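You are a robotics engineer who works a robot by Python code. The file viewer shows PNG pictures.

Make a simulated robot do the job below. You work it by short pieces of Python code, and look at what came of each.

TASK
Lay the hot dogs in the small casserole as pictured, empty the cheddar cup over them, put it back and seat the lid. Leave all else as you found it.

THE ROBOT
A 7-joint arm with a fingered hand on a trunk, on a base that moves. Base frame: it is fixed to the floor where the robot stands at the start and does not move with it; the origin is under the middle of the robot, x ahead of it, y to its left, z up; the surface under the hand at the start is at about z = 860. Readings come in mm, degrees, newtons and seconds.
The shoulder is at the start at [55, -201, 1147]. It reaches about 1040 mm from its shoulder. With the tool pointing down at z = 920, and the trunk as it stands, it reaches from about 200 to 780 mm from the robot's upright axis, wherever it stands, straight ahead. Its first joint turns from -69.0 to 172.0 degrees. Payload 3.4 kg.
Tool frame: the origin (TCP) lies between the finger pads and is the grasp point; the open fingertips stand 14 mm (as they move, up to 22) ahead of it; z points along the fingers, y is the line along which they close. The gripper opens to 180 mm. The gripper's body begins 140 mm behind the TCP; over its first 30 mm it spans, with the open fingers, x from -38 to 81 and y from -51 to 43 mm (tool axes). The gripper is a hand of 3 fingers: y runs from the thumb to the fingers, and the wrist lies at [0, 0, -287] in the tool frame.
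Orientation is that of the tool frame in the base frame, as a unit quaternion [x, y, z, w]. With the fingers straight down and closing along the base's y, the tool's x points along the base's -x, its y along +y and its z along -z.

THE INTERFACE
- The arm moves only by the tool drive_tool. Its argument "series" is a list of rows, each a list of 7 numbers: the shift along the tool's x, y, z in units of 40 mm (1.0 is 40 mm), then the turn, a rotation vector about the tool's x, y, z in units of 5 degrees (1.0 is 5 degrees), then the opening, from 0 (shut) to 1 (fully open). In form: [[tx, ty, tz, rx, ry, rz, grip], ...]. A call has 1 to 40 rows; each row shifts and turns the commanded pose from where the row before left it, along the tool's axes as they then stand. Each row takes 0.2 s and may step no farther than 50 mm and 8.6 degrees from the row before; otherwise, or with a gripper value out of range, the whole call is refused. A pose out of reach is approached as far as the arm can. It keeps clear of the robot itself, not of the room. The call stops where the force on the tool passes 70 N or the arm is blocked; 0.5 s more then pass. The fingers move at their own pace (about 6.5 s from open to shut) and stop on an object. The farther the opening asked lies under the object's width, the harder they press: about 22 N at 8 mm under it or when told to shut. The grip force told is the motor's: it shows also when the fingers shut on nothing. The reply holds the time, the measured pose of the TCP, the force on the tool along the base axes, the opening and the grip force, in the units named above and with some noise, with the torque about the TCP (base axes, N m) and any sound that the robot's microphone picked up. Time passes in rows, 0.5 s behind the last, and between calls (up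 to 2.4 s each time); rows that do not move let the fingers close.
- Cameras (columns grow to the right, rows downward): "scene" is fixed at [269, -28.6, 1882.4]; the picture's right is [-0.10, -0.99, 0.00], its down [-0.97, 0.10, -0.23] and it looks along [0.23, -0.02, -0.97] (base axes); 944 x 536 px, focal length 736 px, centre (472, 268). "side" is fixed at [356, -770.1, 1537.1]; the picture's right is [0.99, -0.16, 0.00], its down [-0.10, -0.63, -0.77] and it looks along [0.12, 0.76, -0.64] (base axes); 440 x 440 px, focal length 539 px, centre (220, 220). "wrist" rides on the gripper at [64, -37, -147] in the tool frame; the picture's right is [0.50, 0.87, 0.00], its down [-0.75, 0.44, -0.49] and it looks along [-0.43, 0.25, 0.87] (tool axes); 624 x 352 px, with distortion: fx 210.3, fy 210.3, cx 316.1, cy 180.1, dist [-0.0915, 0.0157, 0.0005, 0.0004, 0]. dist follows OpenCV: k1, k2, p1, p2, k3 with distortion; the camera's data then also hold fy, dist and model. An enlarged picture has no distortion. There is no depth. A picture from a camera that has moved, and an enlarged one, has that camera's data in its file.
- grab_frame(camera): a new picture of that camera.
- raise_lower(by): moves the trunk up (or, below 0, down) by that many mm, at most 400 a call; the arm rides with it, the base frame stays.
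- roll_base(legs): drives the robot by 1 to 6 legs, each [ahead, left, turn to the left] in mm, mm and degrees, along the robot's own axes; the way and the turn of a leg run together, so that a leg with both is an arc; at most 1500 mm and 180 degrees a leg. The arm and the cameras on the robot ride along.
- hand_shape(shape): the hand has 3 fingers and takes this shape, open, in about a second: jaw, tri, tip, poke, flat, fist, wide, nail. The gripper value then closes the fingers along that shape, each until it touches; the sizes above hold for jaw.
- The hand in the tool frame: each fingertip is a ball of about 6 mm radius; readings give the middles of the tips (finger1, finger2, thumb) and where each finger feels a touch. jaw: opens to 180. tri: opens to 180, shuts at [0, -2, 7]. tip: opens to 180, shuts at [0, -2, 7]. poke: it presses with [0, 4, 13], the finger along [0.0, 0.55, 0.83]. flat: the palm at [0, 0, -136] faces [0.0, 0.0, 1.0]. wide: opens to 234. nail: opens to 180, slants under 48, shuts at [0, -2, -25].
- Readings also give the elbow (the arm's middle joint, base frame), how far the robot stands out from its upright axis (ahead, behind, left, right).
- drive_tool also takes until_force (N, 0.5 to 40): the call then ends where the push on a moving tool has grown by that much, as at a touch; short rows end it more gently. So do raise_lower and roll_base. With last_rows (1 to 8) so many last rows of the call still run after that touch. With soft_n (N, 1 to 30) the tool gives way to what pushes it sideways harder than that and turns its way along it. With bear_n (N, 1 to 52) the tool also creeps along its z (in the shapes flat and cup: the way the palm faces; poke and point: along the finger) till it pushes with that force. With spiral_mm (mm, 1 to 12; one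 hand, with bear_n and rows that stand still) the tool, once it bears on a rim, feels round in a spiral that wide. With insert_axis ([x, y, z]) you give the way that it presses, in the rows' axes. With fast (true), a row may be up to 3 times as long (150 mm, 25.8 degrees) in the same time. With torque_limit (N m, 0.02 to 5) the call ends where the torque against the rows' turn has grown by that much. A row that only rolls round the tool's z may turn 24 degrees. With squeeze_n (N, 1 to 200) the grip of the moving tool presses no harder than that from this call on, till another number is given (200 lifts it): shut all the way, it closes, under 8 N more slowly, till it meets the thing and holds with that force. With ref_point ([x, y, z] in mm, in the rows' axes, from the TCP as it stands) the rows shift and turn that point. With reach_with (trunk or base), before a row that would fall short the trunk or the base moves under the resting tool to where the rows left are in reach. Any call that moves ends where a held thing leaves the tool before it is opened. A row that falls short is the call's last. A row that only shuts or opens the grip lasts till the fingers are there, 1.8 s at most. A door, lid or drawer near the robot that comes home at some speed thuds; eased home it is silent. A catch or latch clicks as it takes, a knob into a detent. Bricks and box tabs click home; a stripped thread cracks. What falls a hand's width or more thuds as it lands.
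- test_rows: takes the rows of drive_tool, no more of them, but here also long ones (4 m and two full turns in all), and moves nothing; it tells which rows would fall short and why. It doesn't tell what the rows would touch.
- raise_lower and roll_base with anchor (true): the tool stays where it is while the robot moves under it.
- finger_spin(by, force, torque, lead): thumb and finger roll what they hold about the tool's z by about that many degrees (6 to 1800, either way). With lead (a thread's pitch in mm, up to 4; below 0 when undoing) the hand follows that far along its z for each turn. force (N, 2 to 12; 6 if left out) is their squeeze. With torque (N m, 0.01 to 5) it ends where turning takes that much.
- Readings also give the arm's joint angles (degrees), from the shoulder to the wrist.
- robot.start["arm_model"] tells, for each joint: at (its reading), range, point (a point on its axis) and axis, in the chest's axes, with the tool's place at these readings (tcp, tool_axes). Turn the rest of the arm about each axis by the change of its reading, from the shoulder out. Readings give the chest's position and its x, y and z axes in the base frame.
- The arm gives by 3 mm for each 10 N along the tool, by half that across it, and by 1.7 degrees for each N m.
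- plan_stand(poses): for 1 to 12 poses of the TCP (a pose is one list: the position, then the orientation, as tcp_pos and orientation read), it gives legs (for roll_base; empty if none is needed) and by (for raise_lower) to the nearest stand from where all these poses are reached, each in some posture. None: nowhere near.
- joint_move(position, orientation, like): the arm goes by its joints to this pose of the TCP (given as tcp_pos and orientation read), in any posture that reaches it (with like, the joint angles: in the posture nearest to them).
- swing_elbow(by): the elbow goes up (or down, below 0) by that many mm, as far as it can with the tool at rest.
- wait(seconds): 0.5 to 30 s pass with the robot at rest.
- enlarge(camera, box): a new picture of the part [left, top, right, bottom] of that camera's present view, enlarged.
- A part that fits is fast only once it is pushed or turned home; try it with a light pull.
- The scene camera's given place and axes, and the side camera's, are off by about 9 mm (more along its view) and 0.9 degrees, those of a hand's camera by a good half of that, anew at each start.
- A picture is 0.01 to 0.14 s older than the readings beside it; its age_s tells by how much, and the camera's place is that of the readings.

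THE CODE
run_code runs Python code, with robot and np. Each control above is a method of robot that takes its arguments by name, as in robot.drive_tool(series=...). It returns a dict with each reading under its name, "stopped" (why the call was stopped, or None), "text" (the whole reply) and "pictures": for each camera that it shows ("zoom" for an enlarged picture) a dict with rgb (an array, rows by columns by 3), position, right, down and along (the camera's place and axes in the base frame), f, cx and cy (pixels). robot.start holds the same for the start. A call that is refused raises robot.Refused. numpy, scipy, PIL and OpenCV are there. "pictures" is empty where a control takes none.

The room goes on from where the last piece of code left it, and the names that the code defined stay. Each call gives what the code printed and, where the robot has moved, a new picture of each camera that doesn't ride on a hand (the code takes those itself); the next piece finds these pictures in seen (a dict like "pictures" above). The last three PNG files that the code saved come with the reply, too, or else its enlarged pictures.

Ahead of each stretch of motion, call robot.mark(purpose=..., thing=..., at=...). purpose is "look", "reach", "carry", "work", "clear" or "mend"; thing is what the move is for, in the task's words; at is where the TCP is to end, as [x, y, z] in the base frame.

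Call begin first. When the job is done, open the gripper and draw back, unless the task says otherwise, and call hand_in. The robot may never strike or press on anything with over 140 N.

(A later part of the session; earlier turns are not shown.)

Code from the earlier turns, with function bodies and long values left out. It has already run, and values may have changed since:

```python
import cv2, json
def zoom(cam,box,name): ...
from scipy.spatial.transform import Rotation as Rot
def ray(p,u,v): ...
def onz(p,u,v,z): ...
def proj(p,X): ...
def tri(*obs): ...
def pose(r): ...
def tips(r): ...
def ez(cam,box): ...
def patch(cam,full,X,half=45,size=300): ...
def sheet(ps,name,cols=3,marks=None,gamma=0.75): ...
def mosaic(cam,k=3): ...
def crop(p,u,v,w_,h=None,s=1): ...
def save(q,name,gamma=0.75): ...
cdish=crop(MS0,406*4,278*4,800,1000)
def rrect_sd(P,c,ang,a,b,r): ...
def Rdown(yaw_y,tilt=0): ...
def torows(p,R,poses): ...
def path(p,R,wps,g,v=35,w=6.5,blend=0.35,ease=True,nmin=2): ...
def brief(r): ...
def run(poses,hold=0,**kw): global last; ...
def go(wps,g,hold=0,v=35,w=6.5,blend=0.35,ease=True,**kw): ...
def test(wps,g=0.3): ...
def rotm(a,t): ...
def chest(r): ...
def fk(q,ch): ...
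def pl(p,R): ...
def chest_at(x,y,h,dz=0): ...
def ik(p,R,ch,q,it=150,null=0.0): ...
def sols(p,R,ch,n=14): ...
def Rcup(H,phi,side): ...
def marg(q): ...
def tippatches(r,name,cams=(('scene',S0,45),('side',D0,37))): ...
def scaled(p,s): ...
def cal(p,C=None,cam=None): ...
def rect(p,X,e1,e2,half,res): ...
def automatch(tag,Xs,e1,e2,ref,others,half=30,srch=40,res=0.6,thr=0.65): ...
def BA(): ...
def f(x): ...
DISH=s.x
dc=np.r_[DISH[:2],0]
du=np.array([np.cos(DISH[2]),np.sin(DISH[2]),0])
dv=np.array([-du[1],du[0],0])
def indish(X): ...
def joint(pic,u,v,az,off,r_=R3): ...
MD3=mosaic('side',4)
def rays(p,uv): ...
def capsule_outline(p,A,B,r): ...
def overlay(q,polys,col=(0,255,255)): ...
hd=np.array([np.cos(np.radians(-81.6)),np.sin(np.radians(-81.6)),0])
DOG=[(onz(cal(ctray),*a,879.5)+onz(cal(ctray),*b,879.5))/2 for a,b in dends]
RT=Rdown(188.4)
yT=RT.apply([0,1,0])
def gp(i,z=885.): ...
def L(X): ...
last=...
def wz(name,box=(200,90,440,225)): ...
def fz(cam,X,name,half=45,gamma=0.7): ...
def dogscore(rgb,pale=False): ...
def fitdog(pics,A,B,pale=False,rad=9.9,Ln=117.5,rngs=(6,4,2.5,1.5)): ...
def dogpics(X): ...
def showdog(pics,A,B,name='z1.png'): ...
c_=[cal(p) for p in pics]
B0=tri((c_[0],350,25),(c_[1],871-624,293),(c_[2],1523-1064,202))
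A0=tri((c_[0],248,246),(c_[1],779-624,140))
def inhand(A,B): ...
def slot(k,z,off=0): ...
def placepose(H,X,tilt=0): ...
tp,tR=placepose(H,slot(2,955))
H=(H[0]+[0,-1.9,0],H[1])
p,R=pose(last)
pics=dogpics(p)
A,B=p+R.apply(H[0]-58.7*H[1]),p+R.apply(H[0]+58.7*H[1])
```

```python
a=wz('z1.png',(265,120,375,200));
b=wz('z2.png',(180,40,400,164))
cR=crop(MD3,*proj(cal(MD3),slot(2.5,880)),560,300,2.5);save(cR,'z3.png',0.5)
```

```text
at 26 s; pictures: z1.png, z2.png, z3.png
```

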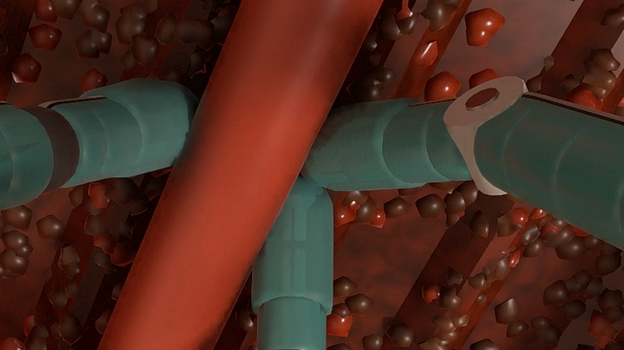

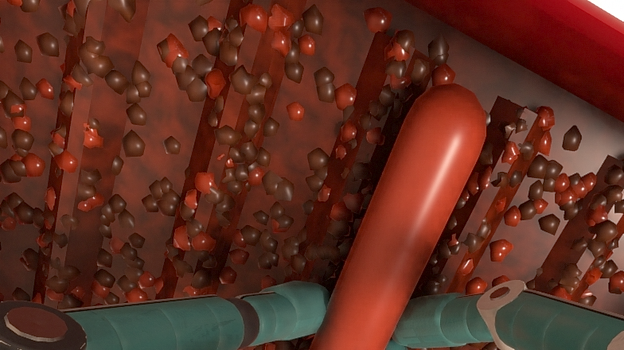

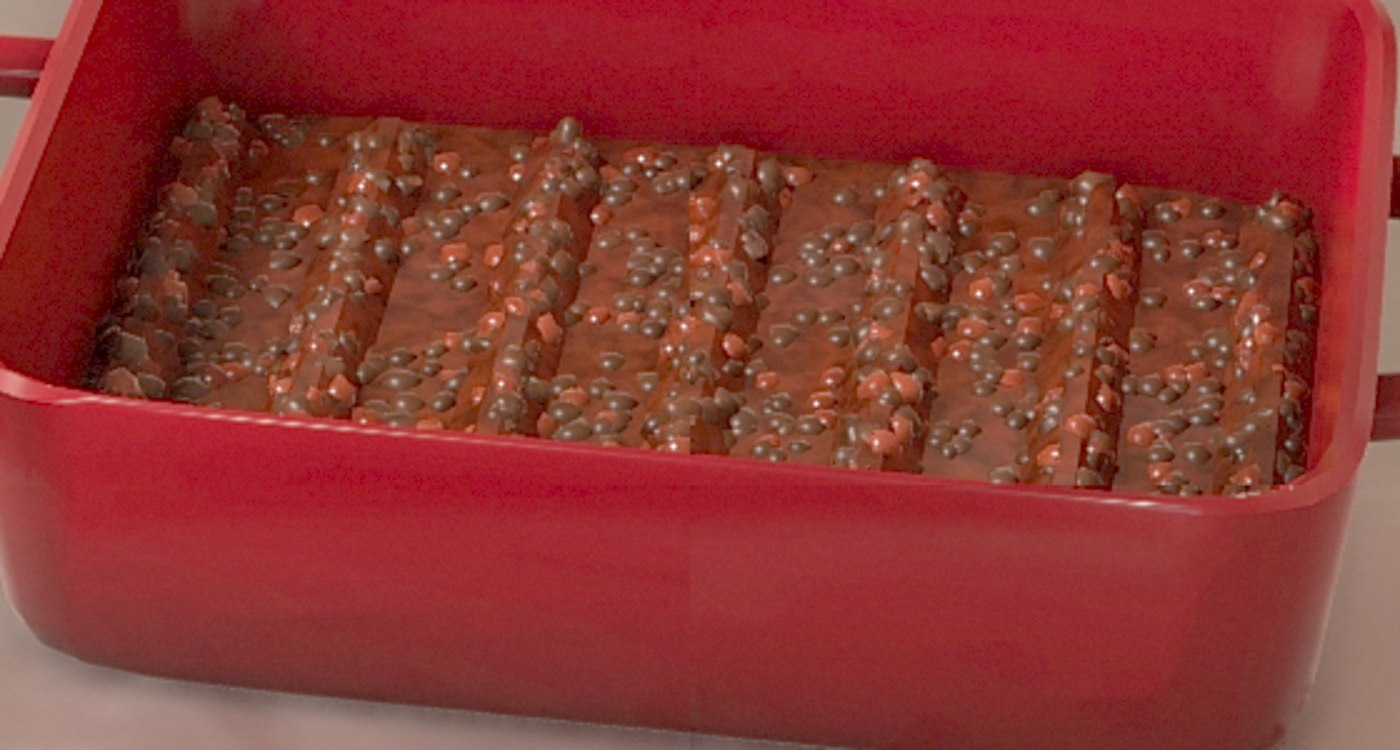

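```python
r=robot.grab_frame(camera='wrist');print(r['text'])
last=robot.wait(seconds=0.5);brief(last)
X=tri((cal(cR),390,119),(cal(cdish),163,680));print(X,indish(X[0]))
X=tri((cal(cR),741,147),(cal(cdish),215,466));print(X,indish(X[0]))
X=tri((cal(cR),1100,177),(cal(cdish),262,262));print(X,indish(X[0]))
```

```text
taken
{'stopped': None, 'clock': 27.0, 'tcp_pos': [471.3, 51.6, 897.9], 'orientation': [-0.548, 0.837, 0.0, -0.001], 'contact_force': [0.6, -1.0, 1.2], 'mean force': [0.12, -0.29, 0.76], 'wrist_torque': [-0.04, -0.03, 0.0], 'width': 21.3, 'gripper_force': 7.2, 'shape': 'jaw', 'fingertips': [[9.6, 4.8, 4.5], [-2.5, 5.3, 7.0], [0.7, -23.2, 7.0]], 'touch': [[10.3, -0.4, 3.1], [-4.6, 2.1, 3.2], [1.0, -20.0, 7.5]], 'joint angles': [107.7, 43.1, -97.6, 111.1, -82.7, 87.4, 101.0], 'elbow': [418.7, -296.3, 1199.7], 'robot x, y, heading': [-4.0, 74.0, 9.9], 'chest position': [37.9, 76.8, 1149.1]}
(array([445.3, 130.8, 881. ]), [1.1, 1.1]) [-74.4  74.4 881. ]
(array([516.3, 108. , 882.8]), [0.4, 0.4]) [  0.2  73.3 882.8]
(array([587.3,  86.7, 882.9]), [1.1, 1.1]) [ 74.3  73.7 882.9]
at 27 s; pictures: scene, side
```

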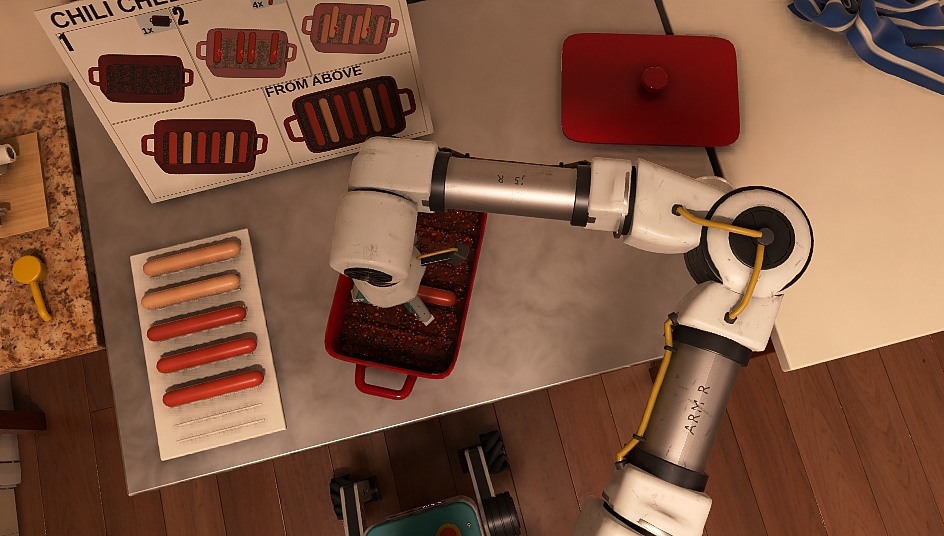

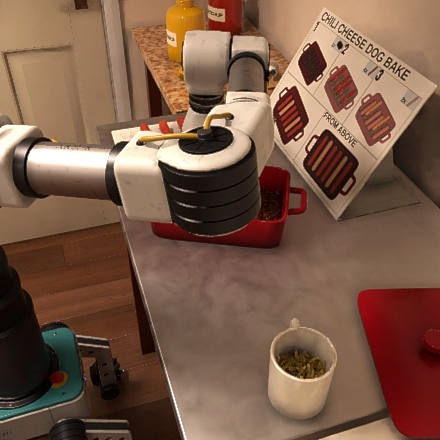

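```python
def trayfit(idx):
    z=ez('scene',[0,225,420,463]);z['cam']='scene';p=cal(z);s=dogscore(z['rgb'],True);out={}
    rgb=z['rgb'].astype(float)+4;m=(np.log(rgb[...,0]/rgb[...,2])>0.92)&(rgb[...,0]>85)
    m=cv2.morphologyEx(m.astype('uint8'),cv2.MORPH_OPEN,np.ones((7,7)))
    cs,_=cv2.findContours(m,cv2.RETR_EXTERNAL,cv2.CHAIN_APPROX_NONE)
    for c in cs:
        if not 4000<cv2.contourArea(c)<10000: continue
        P=np.array([onz(p,u+.5,v+.5,879.5)[:2] for u,v in c[:,0]],'float32');(cx,cy),(a,b),an=cv2.minAreaRect(P)
        for i in idx:
            if np.hypot(cx-DOG[i][0],cy-DOG[i][1])<15:
                print(i,'was',DOG[i].round(1),'now',round(cx,1),round(cy,1),round(a,1),round(b,1),round(an,1));out[i]=np.array([cx,cy,879.5])
    return out
o=trayfit(range(5))
for i in o: DOG[i]=o[i]
def release_and_next(i,op=38,up=None):
    global last
    p,R=pose(last);up=np.array([0,0,1.]) if up is None else up
    top=p+up*(975-p[2])/up[2]
    robot.mark(purpose='clear',thing='hot dog',at=L(top))
    run([(p+[0,0,0.7],R,op/180)],hold=3)
    robot.mark(purpose='reach',thing=('pale' if i<2 else 'red')+' hot dog',at=L(gp(i)))
    go([(top,R,18),(gp(i,970),RT),(gp(i,903),RT,16)],lambda s:(op if s<0.3 else 42)/180,v=32,blend=0.48)
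release_and_next(4)
def dishpic(name='z1.png'):
    z=ez('scene',[190,150,630,400]);z['cam']='scene';p=cal(z)
    q=overlay(z,[capsule_outline(p,slot(k,884)-58.7*dv,slot(k,884)+58.7*dv,9.9) for k in range(6)]);save(scaled(crop(q,465,268,500,536),1.6),name,0.7);return z
a=wz('z2.png',(170,70,470,270));b=fz('side',slot(2.5,884),'z3.png',80)
```

```text
4 was [371.1 314.2 879.5] now 373.9 314.6 21.5 137.0 8.4
3 was [416.4 322.3 879.5] now 419.2 322.6 21.9 137.1 8.4
2 was [461.3 334.9 879.5] now 463.9 335.6 22.2 137.3 8.4
1 was [506.6 342.7 879.5] now 509.5 343.1 21.9 137.1 8.4
0 was [553.3 340.1 879.5] now 556.4 340.9 22.2 137.5 8.5
{'stopped': None, 'clock': 28.7, 'tcp_pos': [472.9, 51.4, 898.9], 'orientation': [-0.548, 0.837, 0.0, -0.001], 'contact_force': [0.8, -0.3, 0.7], 'mean force': [-0.1, 0.23, 0.26], 'wrist_torque': [-0.01, -0.03, 0.01], 'width': 38.9, 'gripper_force': 0.1, 'shape': 'jaw', 'fingertips': [[21.9, 12.8, 7.5], [-22.2, 12.7, 7.0], [-0.6, -26.1, 7.0]], 'joint angles': [107.7, 43.1, -97.5, 111.0, -82.6, 87.5, 100.9], 'elbow': [423.4, -296.8, 1203.1], "joints allow a turn about the tool's z of": [70.0, -270.0], 'robot x, y, heading': [-4.0, 74.0, 9.9], 'chest position': [38.0, 76.8, 1149.1]}
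{'stopped': None, 'clock': 33.2, 'tcp_pos': [367.6, 313.5, 901.6], 'orientation': [0.757, -0.653, -0.001, 0.0], 'contact_force': [-0.2, 0.7, -0.4], 'wrist_torque': [0.02, -0.02, -0.01], 'width': 42.1, 'gripper_force': 0.1, 'shape': 'jaw', 'fingertips': [[23.7, 13.4, 7.6], [-24.1, 14.1, 6.6], [0.5, -28.8, 7.2]], 'joint angles': [106.8, 1.9, -94.4, 92.6, -80.3, 85.4, 91.4], 'elbow': [457.2, -26.2, 1213.4], "joints allow a turn about the tool's z of": [80.0, -260.0], 'robot x, y, heading': [-4.0, 74.0, 9.9], 'chest position': [37.9, 80.2, 1150.4]}
at 33 s; pictures: scene, side, z2.png, z3.png
```

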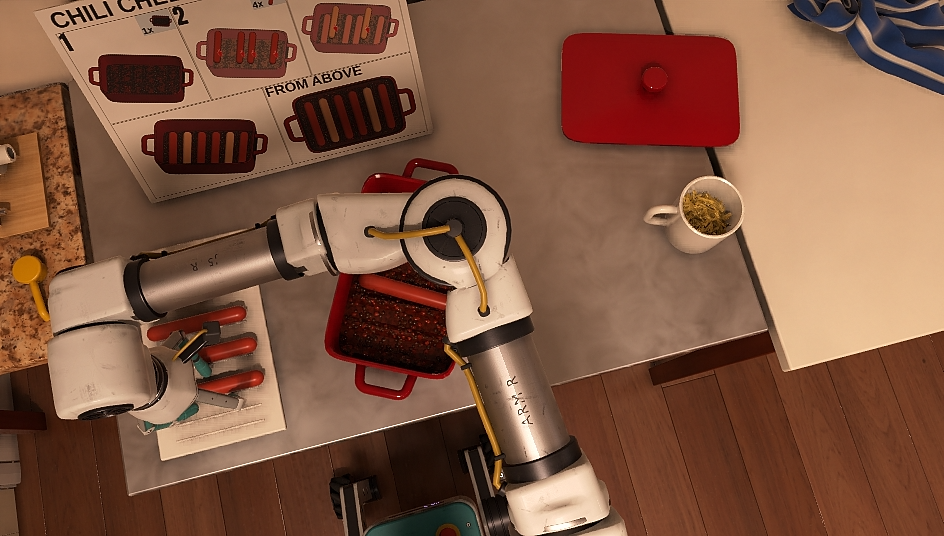

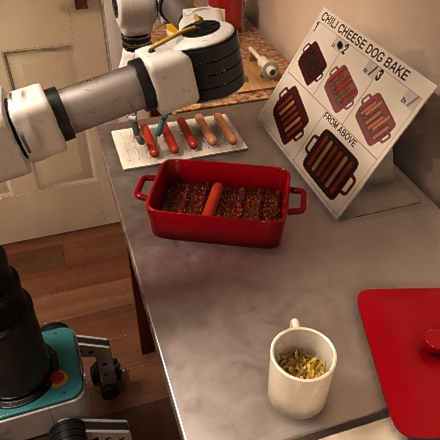

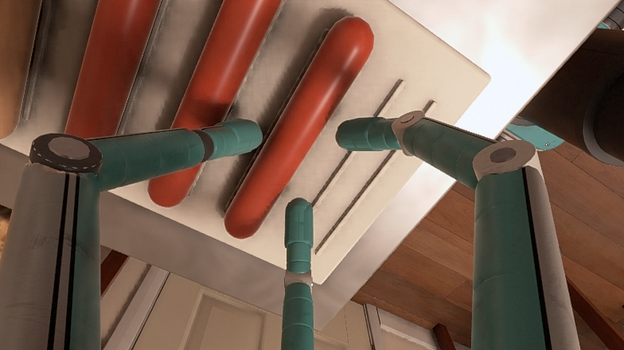

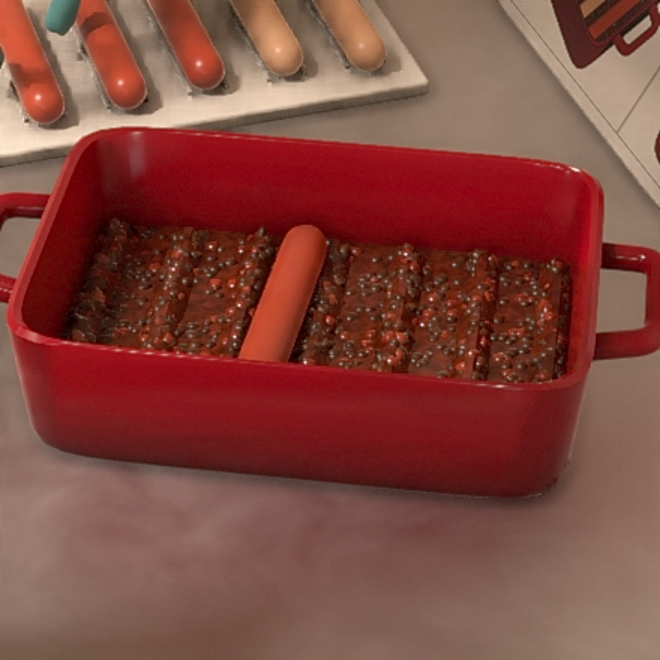

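```python
A,B=onz(cal(a),241,223,879.5),onz(cal(a),351,38,879.5);print('wrist view',(A+B)/2,np.linalg.norm(A-B),DOG[4])
def gp(i,z=885.5): 
    X=DOG[i]+6.8*yT;X[2]=z;return X
def grasp(i,sq=4):
    global last
    go([(gp(i),RT)],42/180,v=6,until_force=4)
    if not last['stopped']:
        last=robot.drive_tool(series=[[0,0,0,0,0,0,0]]*2,squeeze_n=sq);brief(last)
grasp(4)
pics=dogpics(DOG[4]);showdog(pics,DOG[4]-58.7*hd,DOG[4]+58.7*hd)
```

```text
wrist view [375.321 314.953 879.5  ] 118.23047962016338 [373.917 314.553 879.5  ]
{'stopped': None, 'clock': 34.7, 'tcp_pos': [365.0, 313.5, 885.6], 'orientation': [0.757, -0.653, -0.001, -0.001], 'contact_force': [-0.2, 0.2, -0.5], 'wrist_torque': [0.01, -0.01, 0.02], 'width': 42.1, 'gripper_force': 0.2, 'shape': 'jaw', 'fingertips': [[23.7, 13.4, 7.6], [-24.1, 14.1, 6.6], [0.5, -28.8, 7.2]], 'joint angles': [105.6, 1.8, -95.6, 93.0, -81.6, 84.2, 91.8], 'elbow': [461.2, -30.6, 1204.0], "joints allow a turn about the tool's z of": [80.0, -260.0], 'robot x, y, heading': [-4.0, 74.0, 9.9], 'chest position': [37.9, 80.2, 1150.4]}
{'stopped': None, 'clock': 37.1, 'tcp_pos': [366.6, 313.7, 885.5], 'orientation': [0.757, -0.653, -0.001, 0.0], 'contact_force': [-2.2, -0.2, -0.4], 'mean force': [-0.8, -0.38, 1.01], 'wrist_torque': [-0.01, 0.04, -0.02], 'width': 22.0, 'gripper_force': 4.3, 'shape': 'jaw', 'fingertips': [[4.7, 6.0, 6.4], [-8.8, 5.8, 6.6], [-0.1, -23.1, 7.1]], 'touch': [[5.2, 2.1, 7.7], [-8.4, 2.3, 9.3], [-0.6, -18.7, 6.1]], 'joint angles': [105.5, 1.7, -95.6, 92.9, -81.6, 84.2, 91.8], 'elbow': [457.0, -28.2, 1206.0], "joints allow a turn about the tool's z of": [80.0, -260.0], 'robot x, y, heading': [-4.0, 74.0, 9.9], 'chest position': [37.6, 80.0, 1150.4]}
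at 37 s; pictures: scene, side, z1.png
```

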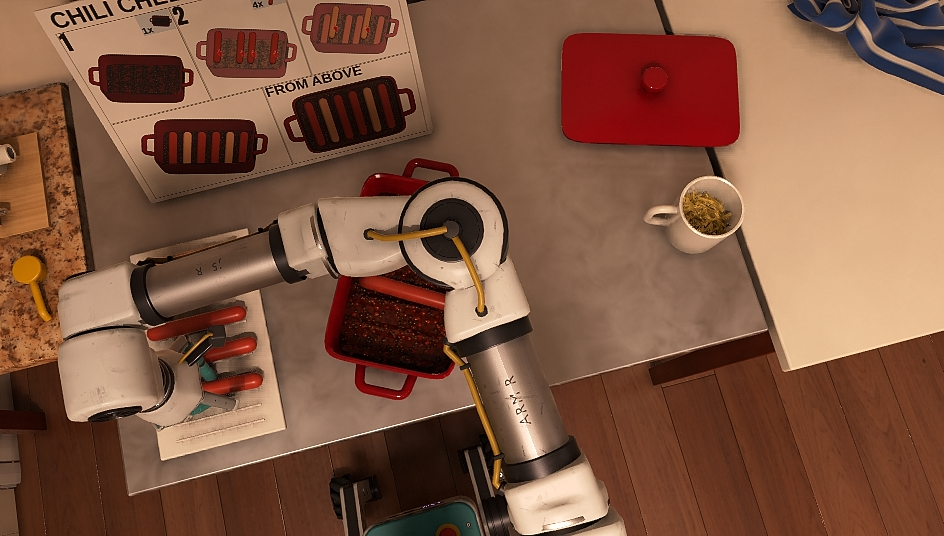

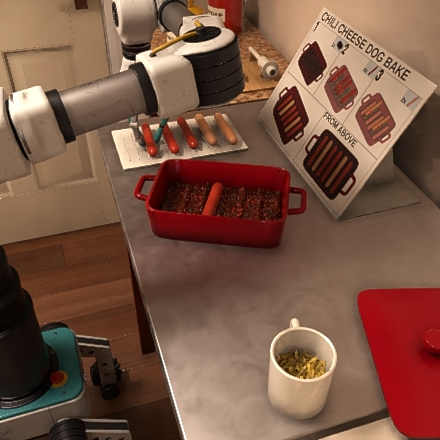

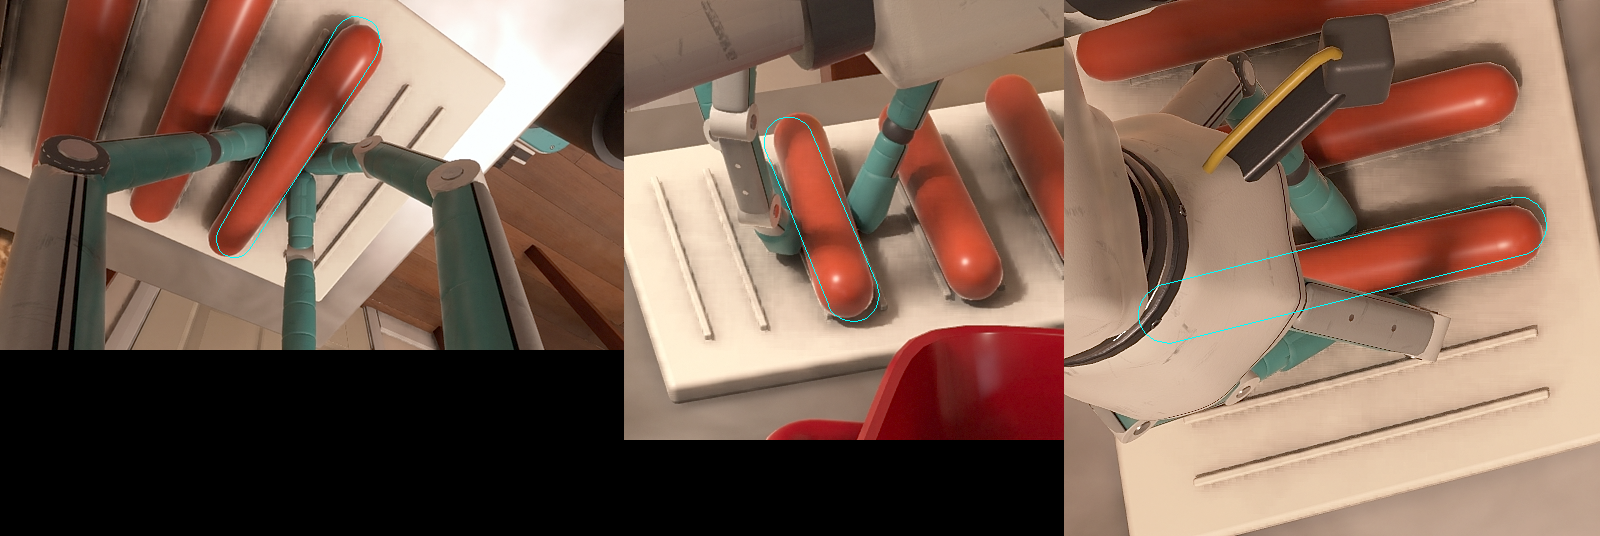

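```python
def ends(wA,wB,sA,sB,cB=None):
    c_=[cal(p) for p in pics]
    A0=tri((c_[0],*wA),(c_[1],sA[0]-624,sA[1]))
    B0=tri((c_[0],*wB),(c_[1],sB[0]-624,sB[1]),*([(c_[2],cB[0]-1064,cB[1])] if cB else []));print(A0,B0,np.linalg.norm(A0[0]-B0[0]))
    return inhand(A0[0],B0[0])
def showheld(name='z1.png'):
    global pics
    p,R=pose(last);pics=dogpics(p);A,B=p+R.apply(H[0]-58.7*H[1]),p+R.apply(H[0]+58.7*H[1]);showdog(pics,A,B,name)
    print('dog',indish(A),indish(B),'tips',[indish(t) for t in tips(last)])
def carry(k,name,tilt=0,zh=925,off=0,sq=6):
    p,R=pose(last);tp,tR=placepose(H,slot(k,zh,off),tilt);top=tp.copy();top[2]=985
    robot.mark(purpose='carry',thing=name,at=L(placepose(H,slot(k,893),tilt)[0]))
    go([(p+[5,-8,90],R,15),(top,tR),(tp,tR,14)],0,v=28,blend=0.48,squeeze_n=sq)
    showheld()
H=ends((226,240),(358,47),(798,138),(845,290),(1513,234))
carry(3,'red hot dog',zh=940,sq=5)
```

```text
(array([369. , 376.1, 879.3]), [0.1, 0.1]) (array([380.3, 257. , 881.4]), [0.8, 0.4, 0.4]) 119.65329080305315
in hand [-1.63  -8.388  5.142] yaw 3.0 pitch -1.1
{'stopped': None, 'clock': 42.0, 'tcp_pos': [505.5, 33.5, 947.4], 'orientation': [-0.618, 0.786, 0.002, 0.004], 'contact_force': [-0.1, 0.5, -0.6], 'wrist_torque': [0.0, -0.04, 0.02], 'width': 21.2, 'gripper_force': 4.9, 'shape': 'jaw', 'fingertips': [[4.1, 4.0, 7.9], [-8.0, 4.0, 6.6], [0.0, -24.4, 7.0]], 'touch': [[5.1, -1.1, 4.8], [-7.7, -0.7, 4.8], [-0.1, -21.4, 7.4]], 'joint angles': [109.5, 45.1, -93.5, 105.7, -80.2, 92.5, 84.2], 'elbow': [412.9, -311.5, 1214.1], "joints allow a turn about the tool's z of": [90.0, -250.0], 'robot x, y, heading': [-4.0, 74.0, 9.9], 'chest position': [38.8, 78.0, 1150.3]}
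dog [ 19.6  59.7 941.7] [ 20.2 -57.7 942.9] tips [array([  7.9,  -5.4, 939.5]), array([  7.1,   6.7, 940.9]), array([ 36. ,   0.4, 940.4])]
at 42 s; pictures: scene, side, z1.png
```

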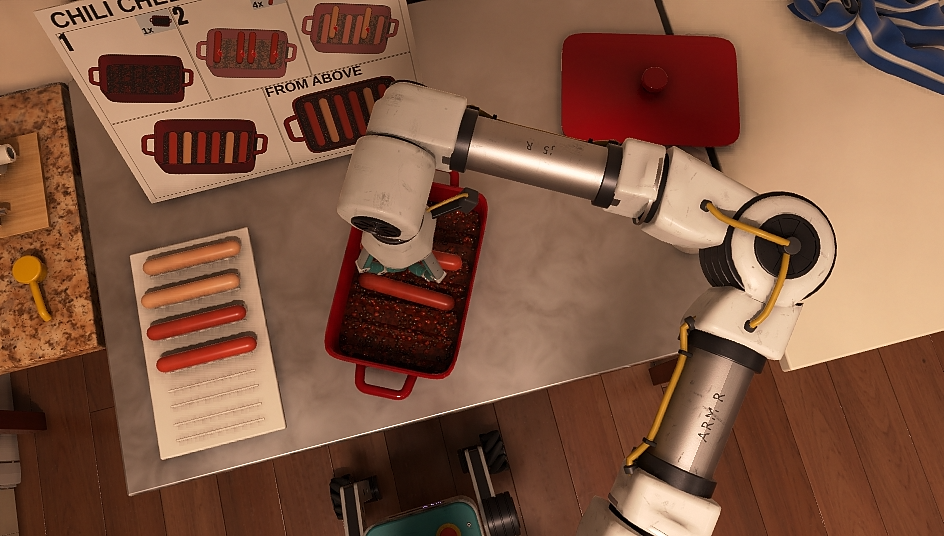

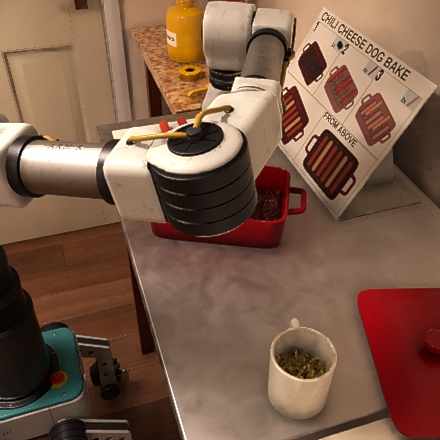

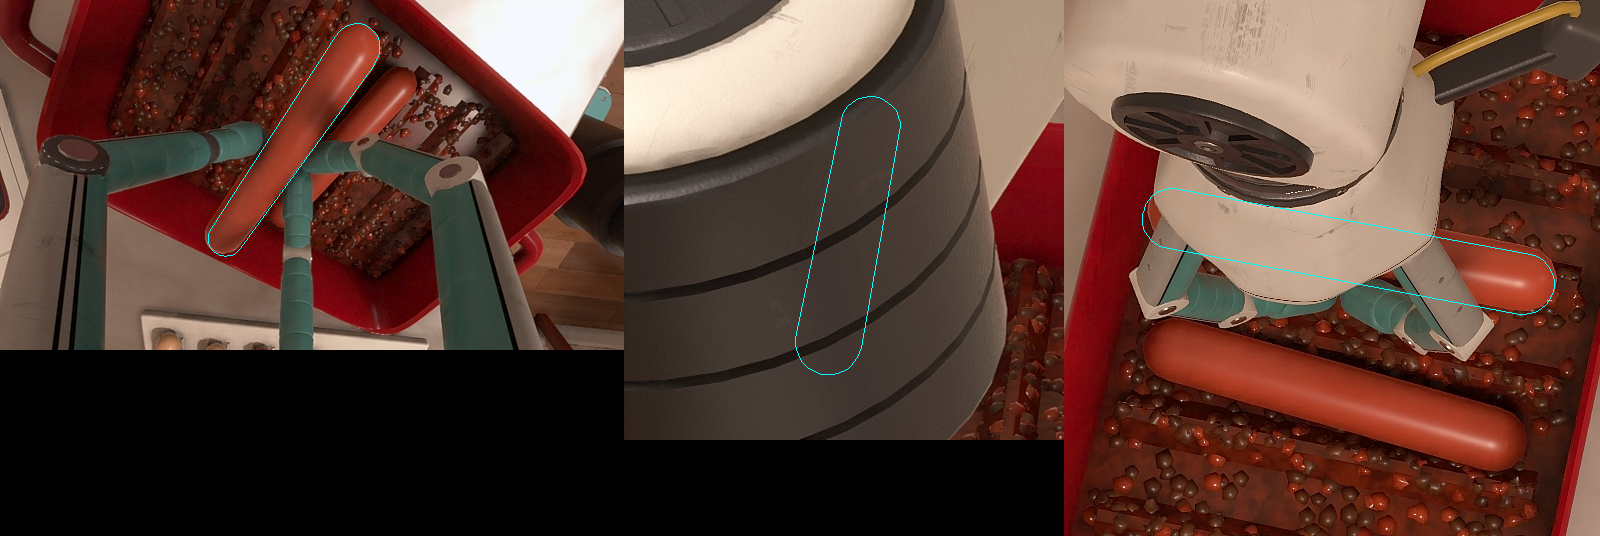

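```python
def slot(k,z,off=0): 
    X=dc+du*(0.3+(k-2.5)*37.3+off)+dv*0.7;X[2]=z;return X
H=(H[0]+[0,-1.5,0],H[1])
def lower(k,tilt=0,off=0,ztip=891.5):
    tp,tR=placepose(H,slot(k,893,off),tilt);zt=(tp+tR.apply(np.array(last['fingertips'])))[:,2].min();tp[2]+=ztip-zt
    go([(tp,tR)],0,v=5,until_force=2.5)
    p,R=pose(last);print('dog',indish(p+R.apply(H[0])),'tips',[indish(t) for t in tips(last)]);return abs(p[2]-tp[2])<3
if lower(3):
    o=trayfit(range(4))
    for i in o: DOG[i]=o[i]
    release_and_next(3,op=34)
    a=wz('z2.png',(170,70,470,270))
    grasp(3)
    pics=dogpics(DOG[3]);showdog(pics,DOG[3]-58.7*hd,DOG[3]+58.7*hd)
```

```text
{'stopped': None, 'clock': 44.8, 'tcp_pos': [503.5, 34.8, 897.9], 'orientation': [-0.614, 0.789, 0.007, 0.012], 'contact_force': [-0.1, -0.1, -0.6], 'wrist_torque': [0.03, 0.03, 0.01], 'width': 21.2, 'gripper_force': 5.0, 'shape': 'jaw', 'fingertips': [[4.1, 4.0, 7.9], [-8.0, 4.0, 6.6], [0.0, -24.4, 7.0]], 'touch': [[4.1, 0.2, 4.7], [-7.3, -0.8, 5.0], [-0.2, -21.9, 7.7]], 'joint angles': [105.1, 46.2, -94.9, 107.8, -84.4, 87.8, 85.4], 'elbow': [412.9, -314.1, 1187.3], "joints allow a turn about the tool's z of": [90.0, -250.0], 'robot x, y, heading': [-4.0, 74.0, 9.9], 'chest position': [38.9, 78.0, 1150.3]}
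dog [ 19.1   1.8 892.8] tips [array([  5.5,  -4.5, 889.9]), array([  4.9,   7.5, 891.5]), array([ 33.7,   0.9, 891. ])]
3 was [419.2 322.6 879.5] now 420.7 322.7 21.7 137.1 8.4
2 was [463.9 335.6 879.5] now 465.3 335.8 22.1 137.2 8.3
1 was [509.5 343.1 879.5] now 510.8 343.6 21.9 137.1 8.4
0 was [556.4 340.9 879.5] now 557.8 341.1 22.2 137.1 8.4
{'stopped': None, 'clock': 47.0, 'tcp_pos': [503.4, 34.6, 898.1], 'orientation': [-0.613, 0.79, 0.007, 0.012], 'contact_force': [1.4, 0.2, 0.3], 'mean force': [0.45, 0.0, 0.31], 'wrist_torque': [0.05, -0.03, -0.01], 'width': 34.4, 'gripper_force': 0.1, 'shape': 'jaw', 'fingertips': [[20.4, 12.7, 6.9], [-20.3, 11.8, 6.2], [0.0, -23.5, 7.0]], 'touch': [None, None, [-0.5, -17.5, 9.0]], 'joint angles': [105.1, 46.2, -94.9, 107.7, -84.4, 87.9, 85.4], 'elbow': [412.9, -314.1, 1187.3], "joints allow a turn about the tool's z of": [90.0, -250.0], 'robot x, y, heading': [-4.0, 74.0, 9.9], 'chest position': [38.8, 77.9, 1150.4]}
{'stopped': None, 'clock': 52.0, 'tcp_pos': [412.4, 320.2, 903.9], 'orientation': [0.757, -0.653, -0.003, 0.0], 'contact_force': [-0.7, -0.3, -0.9], 'wrist_torque': [-0.02, 0.0, 0.02], 'width': 42.5, 'gripper_force': 0.0, 'shape': 'jaw', 'fingertips': [[24.5, 13.7, 7.0], [-23.7, 13.0, 6.5], [1.1, -27.7, 6.9]], 'joint angles': [106.2, 2.5, -94.3, 85.9, -80.3, 86.6, 84.3], 'elbow': [460.7, -31.9, 1204.3], "joints allow a turn about the tool's z of": [90.0, -250.0], 'robot x, y, heading': [-3.9, 74.0, 9.9], 'chest position': [38.0, 79.7, 1148.9]}
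{'stopped': None, 'clock': 53.7, 'tcp_pos': [414.5, 321.2, 885.3], 'orientation': [0.757, -0.653, 0.002, 0.001], 'contact_force': [-0.2, -0.2, 0.8], 'wrist_torque': [0.02, 0.01, -0.04], 'width': 42.5, 'gripper_force': 0.0, 'shape': 'jaw', 'fingertips': [[24.5, 13.7, 7.0], [-23.7, 13.0, 6.5], [1.1, -27.7, 6.9]], 'joint angles': [105.0, 1.9, -95.7, 85.5, -81.7, 85.7, 84.3], 'elbow': [461.0, -27.6, 1199.7], "joints allow a turn about the tool's z of": [90.0, -250.0], 'robot x, y, heading': [-4.0, 74.0, 9.9], 'chest position': [38.0, 79.7, 1148.9]}
{'stopped': None, 'clock': 56.0, 'tcp_pos': [414.0, 321.3, 885.5], 'orientation': [0.757, -0.653, 0.002, 0.001], 'contact_force': [-2.1, -0.5, 0.8], 'mean force': [-0.94, -0.42, 0.35], 'wrist_torque': [-0.03, 0.0, -0.04], 'width': 20.2, 'gripper_force': 4.2, 'shape': 'jaw', 'fingertips': [[7.8, 5.9, 7.8], [-7.0, 7.0, 7.3], [1.0, -22.7, 7.1]], 'touch': [[7.6, 2.3, 10.9], [-8.5, 3.2, 5.8], [0.0, -19.3, 6.9]], 'joint angles': [104.9, 1.9, -95.6, 85.4, -81.7, 85.7, 84.3], 'elbow': [461.0, -27.6, 1199.7], "joints allow a turn about the tool's z of": [90.0, -250.0], 'robot x, y, heading': [-4.0, 74.0, 9.9], 'chest position': [37.6, 79.5, 1148.9]}
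at 56 s; pictures: scene, side, z2.png, z1.png
```

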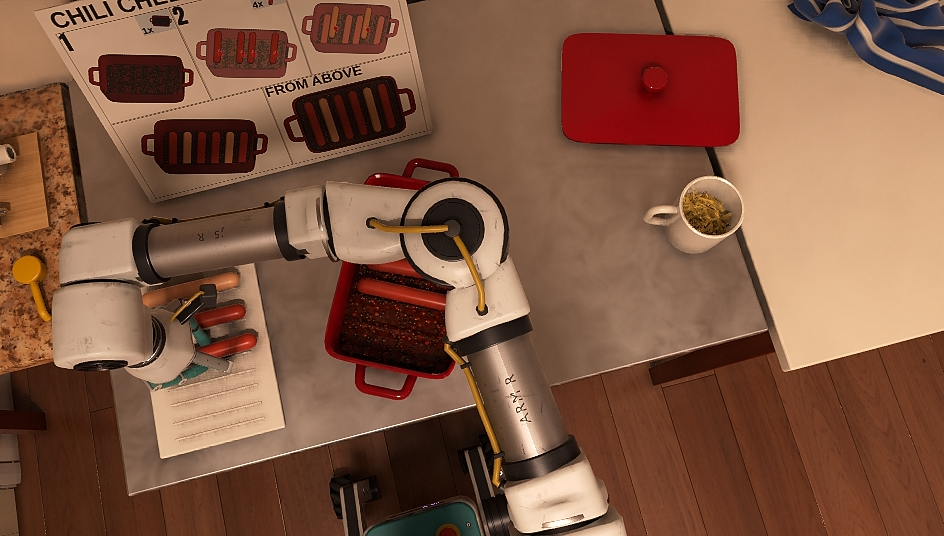

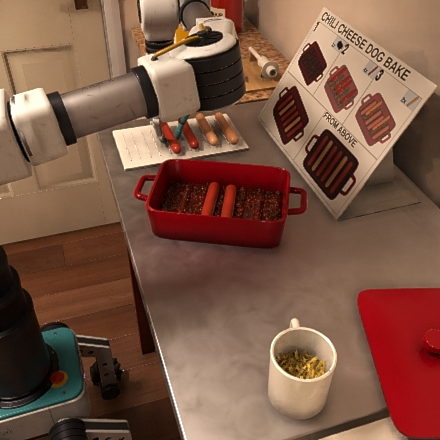

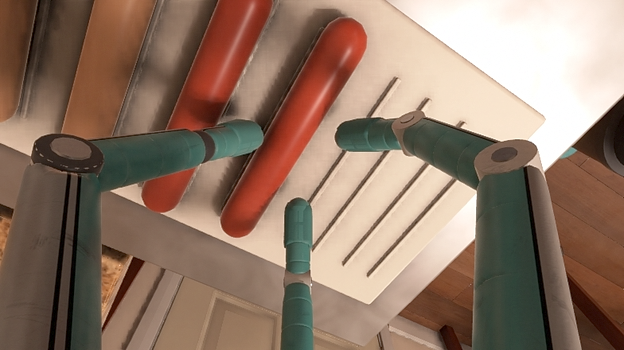

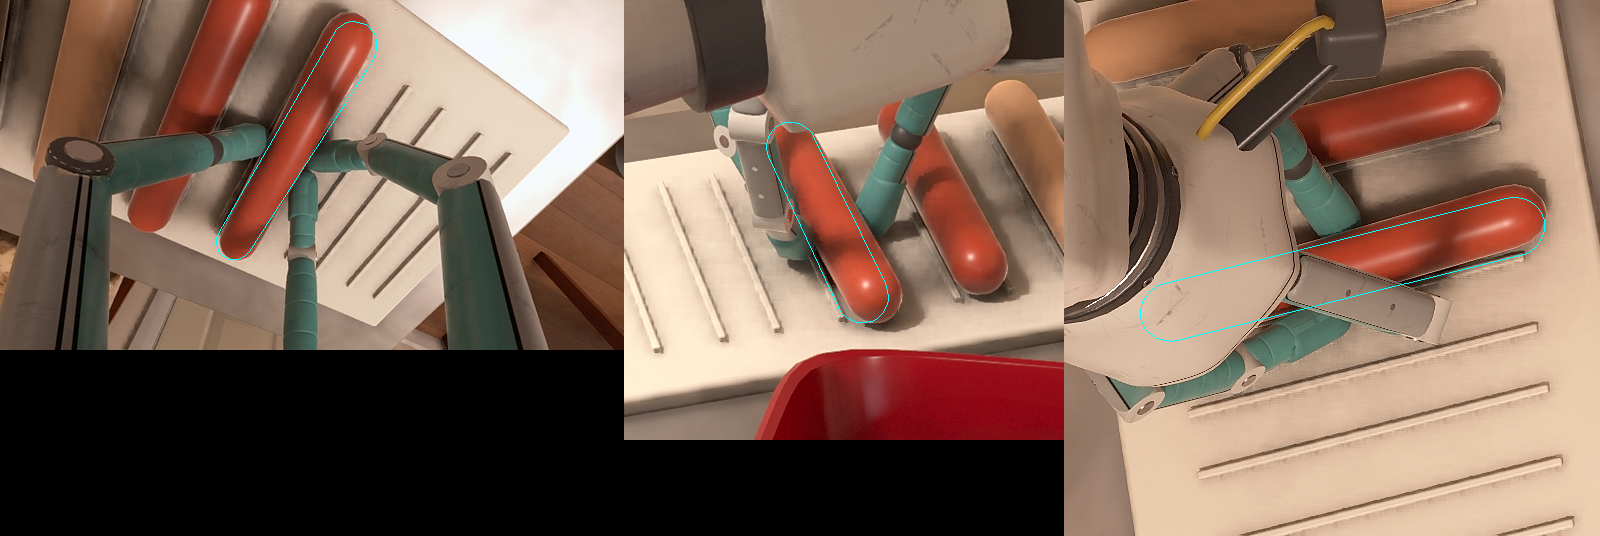

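```python
H=ends((236,243),(349,36),(794,143),(873,294),(1514,214))
p,R=pose(last);c_=[cal(q) for q in pics]
def tl(X): return R.inv().apply(np.array(X)-p).round(1)
print('f1 knuckle outer',tl(onz(c_[2],1437-1064,345,p[2]+76)),tl(onz(c_[2],1453-1064,302,p[2]+76)),'f2 knuckle face',tl(onz(c_[2],1141-1064,404,p[2]+76)),tl(onz(c_[2],1130-1064,419,p[2]+76)),'f2 dip face',tl(onz(c_[2],1247-1064,378,p[2]+20)),tl(onz(c_[2],1238-1064,392,p[2]+20)))
print('tri f2 knuckle',tl(tri((c_[2],1141-1064,404),(c_[1],724-624,143))[0]),'f2 dip',tl(tri((c_[2],1247-1064,378),(c_[0],315,254))[0]),'thumb dip',tl(tri((c_[0],217,151),(c_[1],903-624,136),(c_[2],1302-1064,170))[0]))
def seg_d(P,a,b):
    t=np.clip((P-a)@(b-a)/((b-a)@(b-a)),0,1);return np.linalg.norm(P-a-t*(b-a))
# side profiles (tool y, z) of finger axes at release
thumb=np.array([[-24.5,7],[-39,-19],[-63,-76]]);fing=np.array([[12.5,7],[21,-20],[32,-76]])
for k,prof,tl_,sg in[(0,fing,(0,-4,-8,-12),-1),(5,thumb,(12,16,20,24),1)]:
    for t in tl_:
        Hh=(np.array([0,-9.8,5.]),np.array([1.,0,0]));tp,tR=placepose(Hh,slot(k,893),t)
        allp=tp+tR.apply([[0,-24.5,7],[0,4,7]]);tp[2]+=891.5-allp[:,2].min()
        W_=np.array([indish(tp+tR.apply([0,y,z]))[[0,2]] for y,z in prof]);rim=np.array([sg*124,930.5])
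        print(k,t,'dog z',(tp+tR.apply(Hh[0]))[2].round(1),'axis-to-rim',round(min(seg_d(rim,W_[0],W_[1]),seg_d(rim,W_[1],W_[2])),1),W_.tolist())
```

```text
(array([412.8, 377.5, 883.6]), [0.6, 0.6]) (array([433.5, 263.1, 881.5]), [0.9, 0.3, 0.9]) 116.27665285860267
in hand [ 2.319 -8.901  2.97 ] yaw -1.8 pitch 1.3
f1 knuckle outer [ 51.   39.4 -75.8] [ 58.1  27.6 -75.8] f2 knuckle face [-40.7  34.9 -76.2] [-44.7  38.6 -76.2] f2 dip face [-28.5  25.8 -20.2] [-32.1  29.5 -20.2]
tri f2 knuckle [-75.2  19.2   8.5] f2 dip [-28.5  25.9 -17.8] thumb dip [  2.9 -37.1 -27.3]
0 0 dog z 893.5 axis-to-rim 2.0 [[-115.2, 891.5], [-123.7, 918.5], [-134.7, 974.5]]
0 -4 dog z 894.5 axis-to-rim 1.0 [[-115.3, 894.1], [-121.9, 921.6], [-129.0, 978.2]]
0 -8 dog z 895.5 axis-to-rim 3.7 [[-115.3, 896.6], [-120.0, 924.6], [-123.1, 981.6]]
0 -12 dog z 896.5 axis-to-rim 6.1 [[-115.2, 899.2], [-117.9, 927.4], [-117.0, 984.4]]
5 12 dog z 896.3 axis-to-rim 5.9 [[108.3, 897.4], [117.1, 925.9], [128.7, 986.6]]
5 16 dog z 897.2 axis-to-rim 8.7 [[108.2, 899.4], [115.0, 928.3], [122.4, 989.8]]
5 20 dog z 898.1 axis-to-rim 11.2 [[108.0, 901.2], [112.8, 930.6], [115.8, 992.4]]
5 24 dog z 898.9 axis-to-rim 13.6 [[107.8, 903.1], [110.5, 932.7], [109.2, 994.6]]
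at 56 s; pictures: none, as the robot has not moved
```

```python
H=(H[0]+[0,-1.3,0],H[1])
p,R=pose(last);test([(p+[5,-8,90],R),placepose(H,slot(0,975,2.5),-19),placepose(H,slot(0,897,2.5),-19),placepose(H,slot(5,975,-2.5),20),placepose(H,slot(5,897,-2.5),20)],0)
carry(0,'red hot dog',tilt=-19,zh=935,off=2.5,sq=5)
```

```text
every row is in reach
fingertips at the last pose, as now bent (base frame): [[568.0, 13.0, 888.0], [572.0, 27.0, 888.0], [597.0, 11.0, 898.0]]
{'stopped': None, 'clock': 60.6, 'tcp_pos': [403.7, 70.2, 940.7], 'orientation': [-0.577, 0.801, 0.121, -0.11], 'contact_force': [0.2, 0.7, -0.4], 'wrist_torque': [-0.04, 0.02, -0.01], 'width': 18.7, 'gripper_force': 4.6, 'shape': 'jaw', 'fingertips': [[5.6, 4.8, 5.5], [-6.0, 5.3, 6.2], [-0.3, -22.3, 8.0]], 'touch': [[3.0, 1.0, 5.6], [-5.0, 2.7, 5.3], [-0.2, -18.7, 7.8]], 'joint angles': [102.7, 42.7, -90.6, 107.7, -66.2, 92.8, 94.3], 'elbow': [426.5, -292.8, 1176.3], "joints allow a turn about the tool's z of": [80.0, -270.0], 'robot x, y, heading': [-4.0, 74.0, 9.9], 'chest position': [37.8, 77.9, 1148.8]}
dog [-88.   60.2 934.4] [-87.6 -57.2 935. ] tips [array([-102.9,   -1.4,  937.2]), array([-103.4,   10.2,  936.3]), array([-77.9,   3.6, 926. ])]
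at 61 s; pictures: scene, side, z1.png
```

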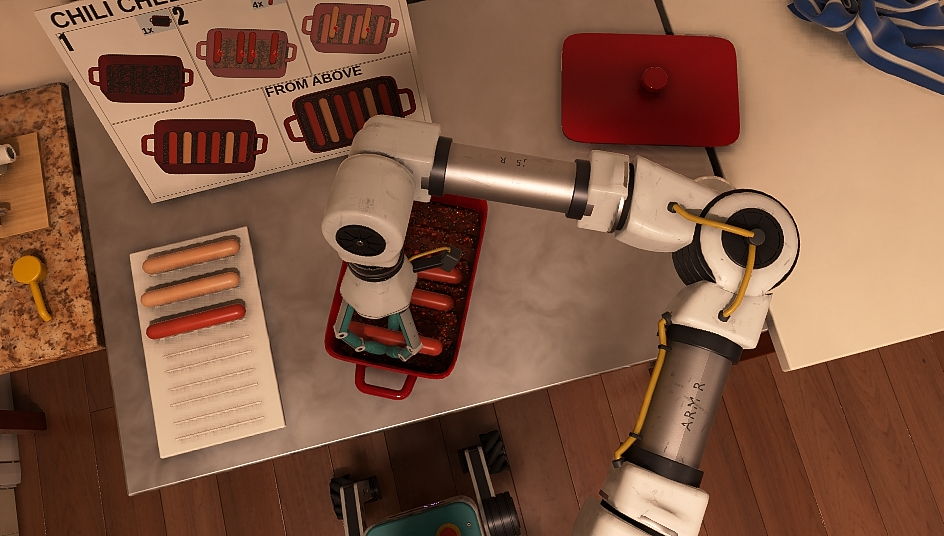

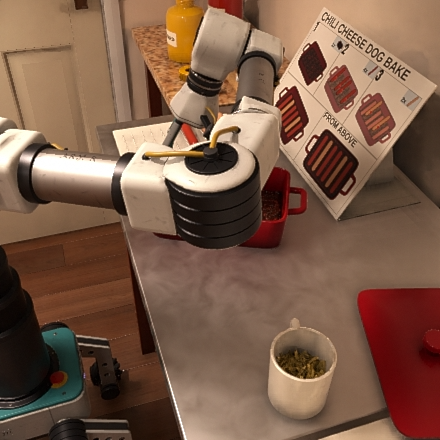

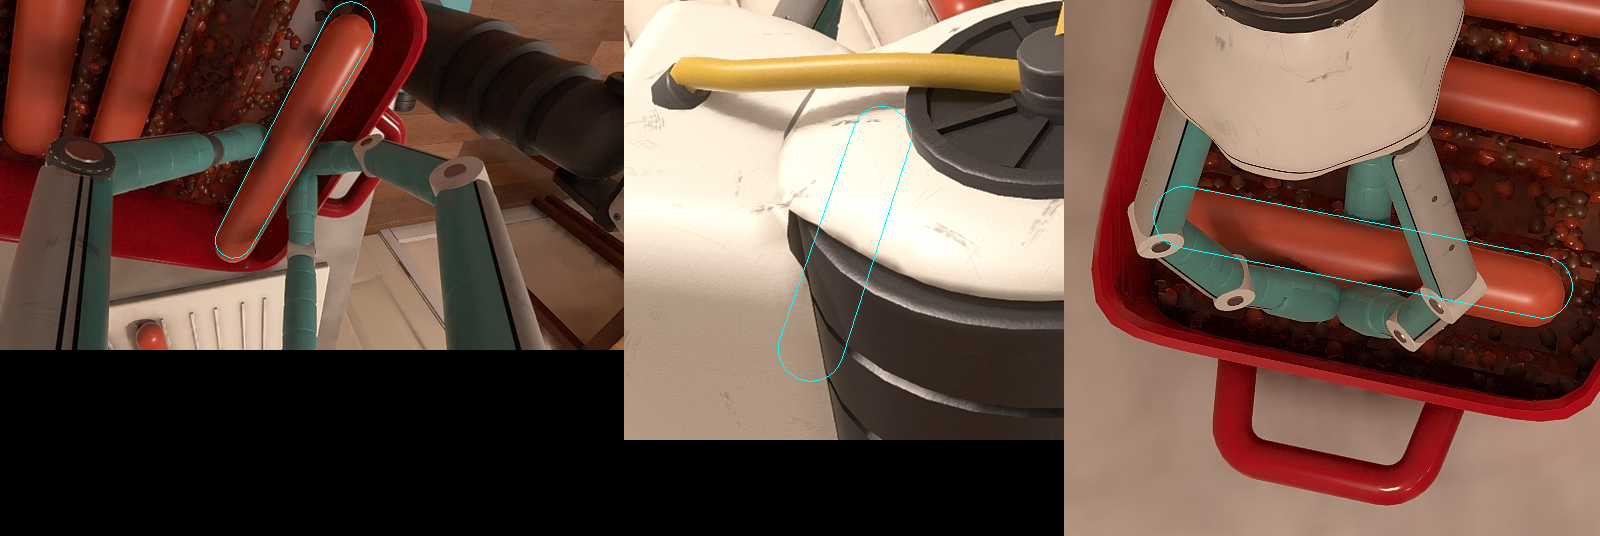

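```python
def ends2(wA,wB,cB):
    c_=[cal(p) for p in pics];B0=tri((c_[0],*wB),(c_[2],cB[0]-1064,cB[1]));o,d=ray(c_[0],*wA)
    b=(B0[0]-o)@d;t=b+np.sqrt(117.5**2-(np.linalg.norm(B0[0]-o)**2-b*b));print(B0,o+t*d);return inhand(o+t*d,B0[0])
H=ends2((234,247),(349,36),(1534,297))
ok=lower(0,-19,2.5,ztip=891.5);showheld()
```

```text
(array([391.7,  11.6, 930.8]), [0.0, 0.0]) [428.626 122.884 938.451]
in hand [ 0.579 -8.645  3.514] yaw -1.7 pitch 5.6
{'stopped': None, 'clock': 62.8, 'tcp_pos': [401.0, 67.4, 906.7], 'orientation': [-0.581, 0.796, 0.106, -0.137], 'contact_force': [0.9, 0.5, -0.9], 'wrist_torque': [-0.01, -0.01, 0.0], 'width': 18.7, 'gripper_force': 4.8, 'shape': 'jaw', 'fingertips': [[5.6, 4.8, 5.5], [-6.0, 5.3, 6.2], [-0.3, -22.3, 8.0]], 'touch': [[2.9, 2.1, 5.0], [-5.2, 2.9, 4.9], [0.2, -18.8, 6.6]], 'joint angles': [101.0, 40.7, -93.9, 106.4, -68.2, 92.6, 93.3], 'elbow': [435.2, -281.9, 1167.1], "joints allow a turn about the tool's z of": [80.0, -270.0], 'robot x, y, heading': [-4.0, 74.0, 9.9], 'chest position': [37.9, 77.9, 1148.9]}
dog [-91.2  -0.4 900.6] tips [array([-104.6,   -5.2,  903.6]), array([-105.3,    6.3,  902. ]), array([-79.8,  -0.3, 891.8])]
dog [-91.1  58.3 901. ] [-91.4 -59.1 900.2] tips [array([-104.6,   -5.2,  903.6]), array([-105.3,    6.3,  902. ]), array([-79.8,  -0.3, 891.8])]
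at 63 s; pictures: scene, side, z1.png
```

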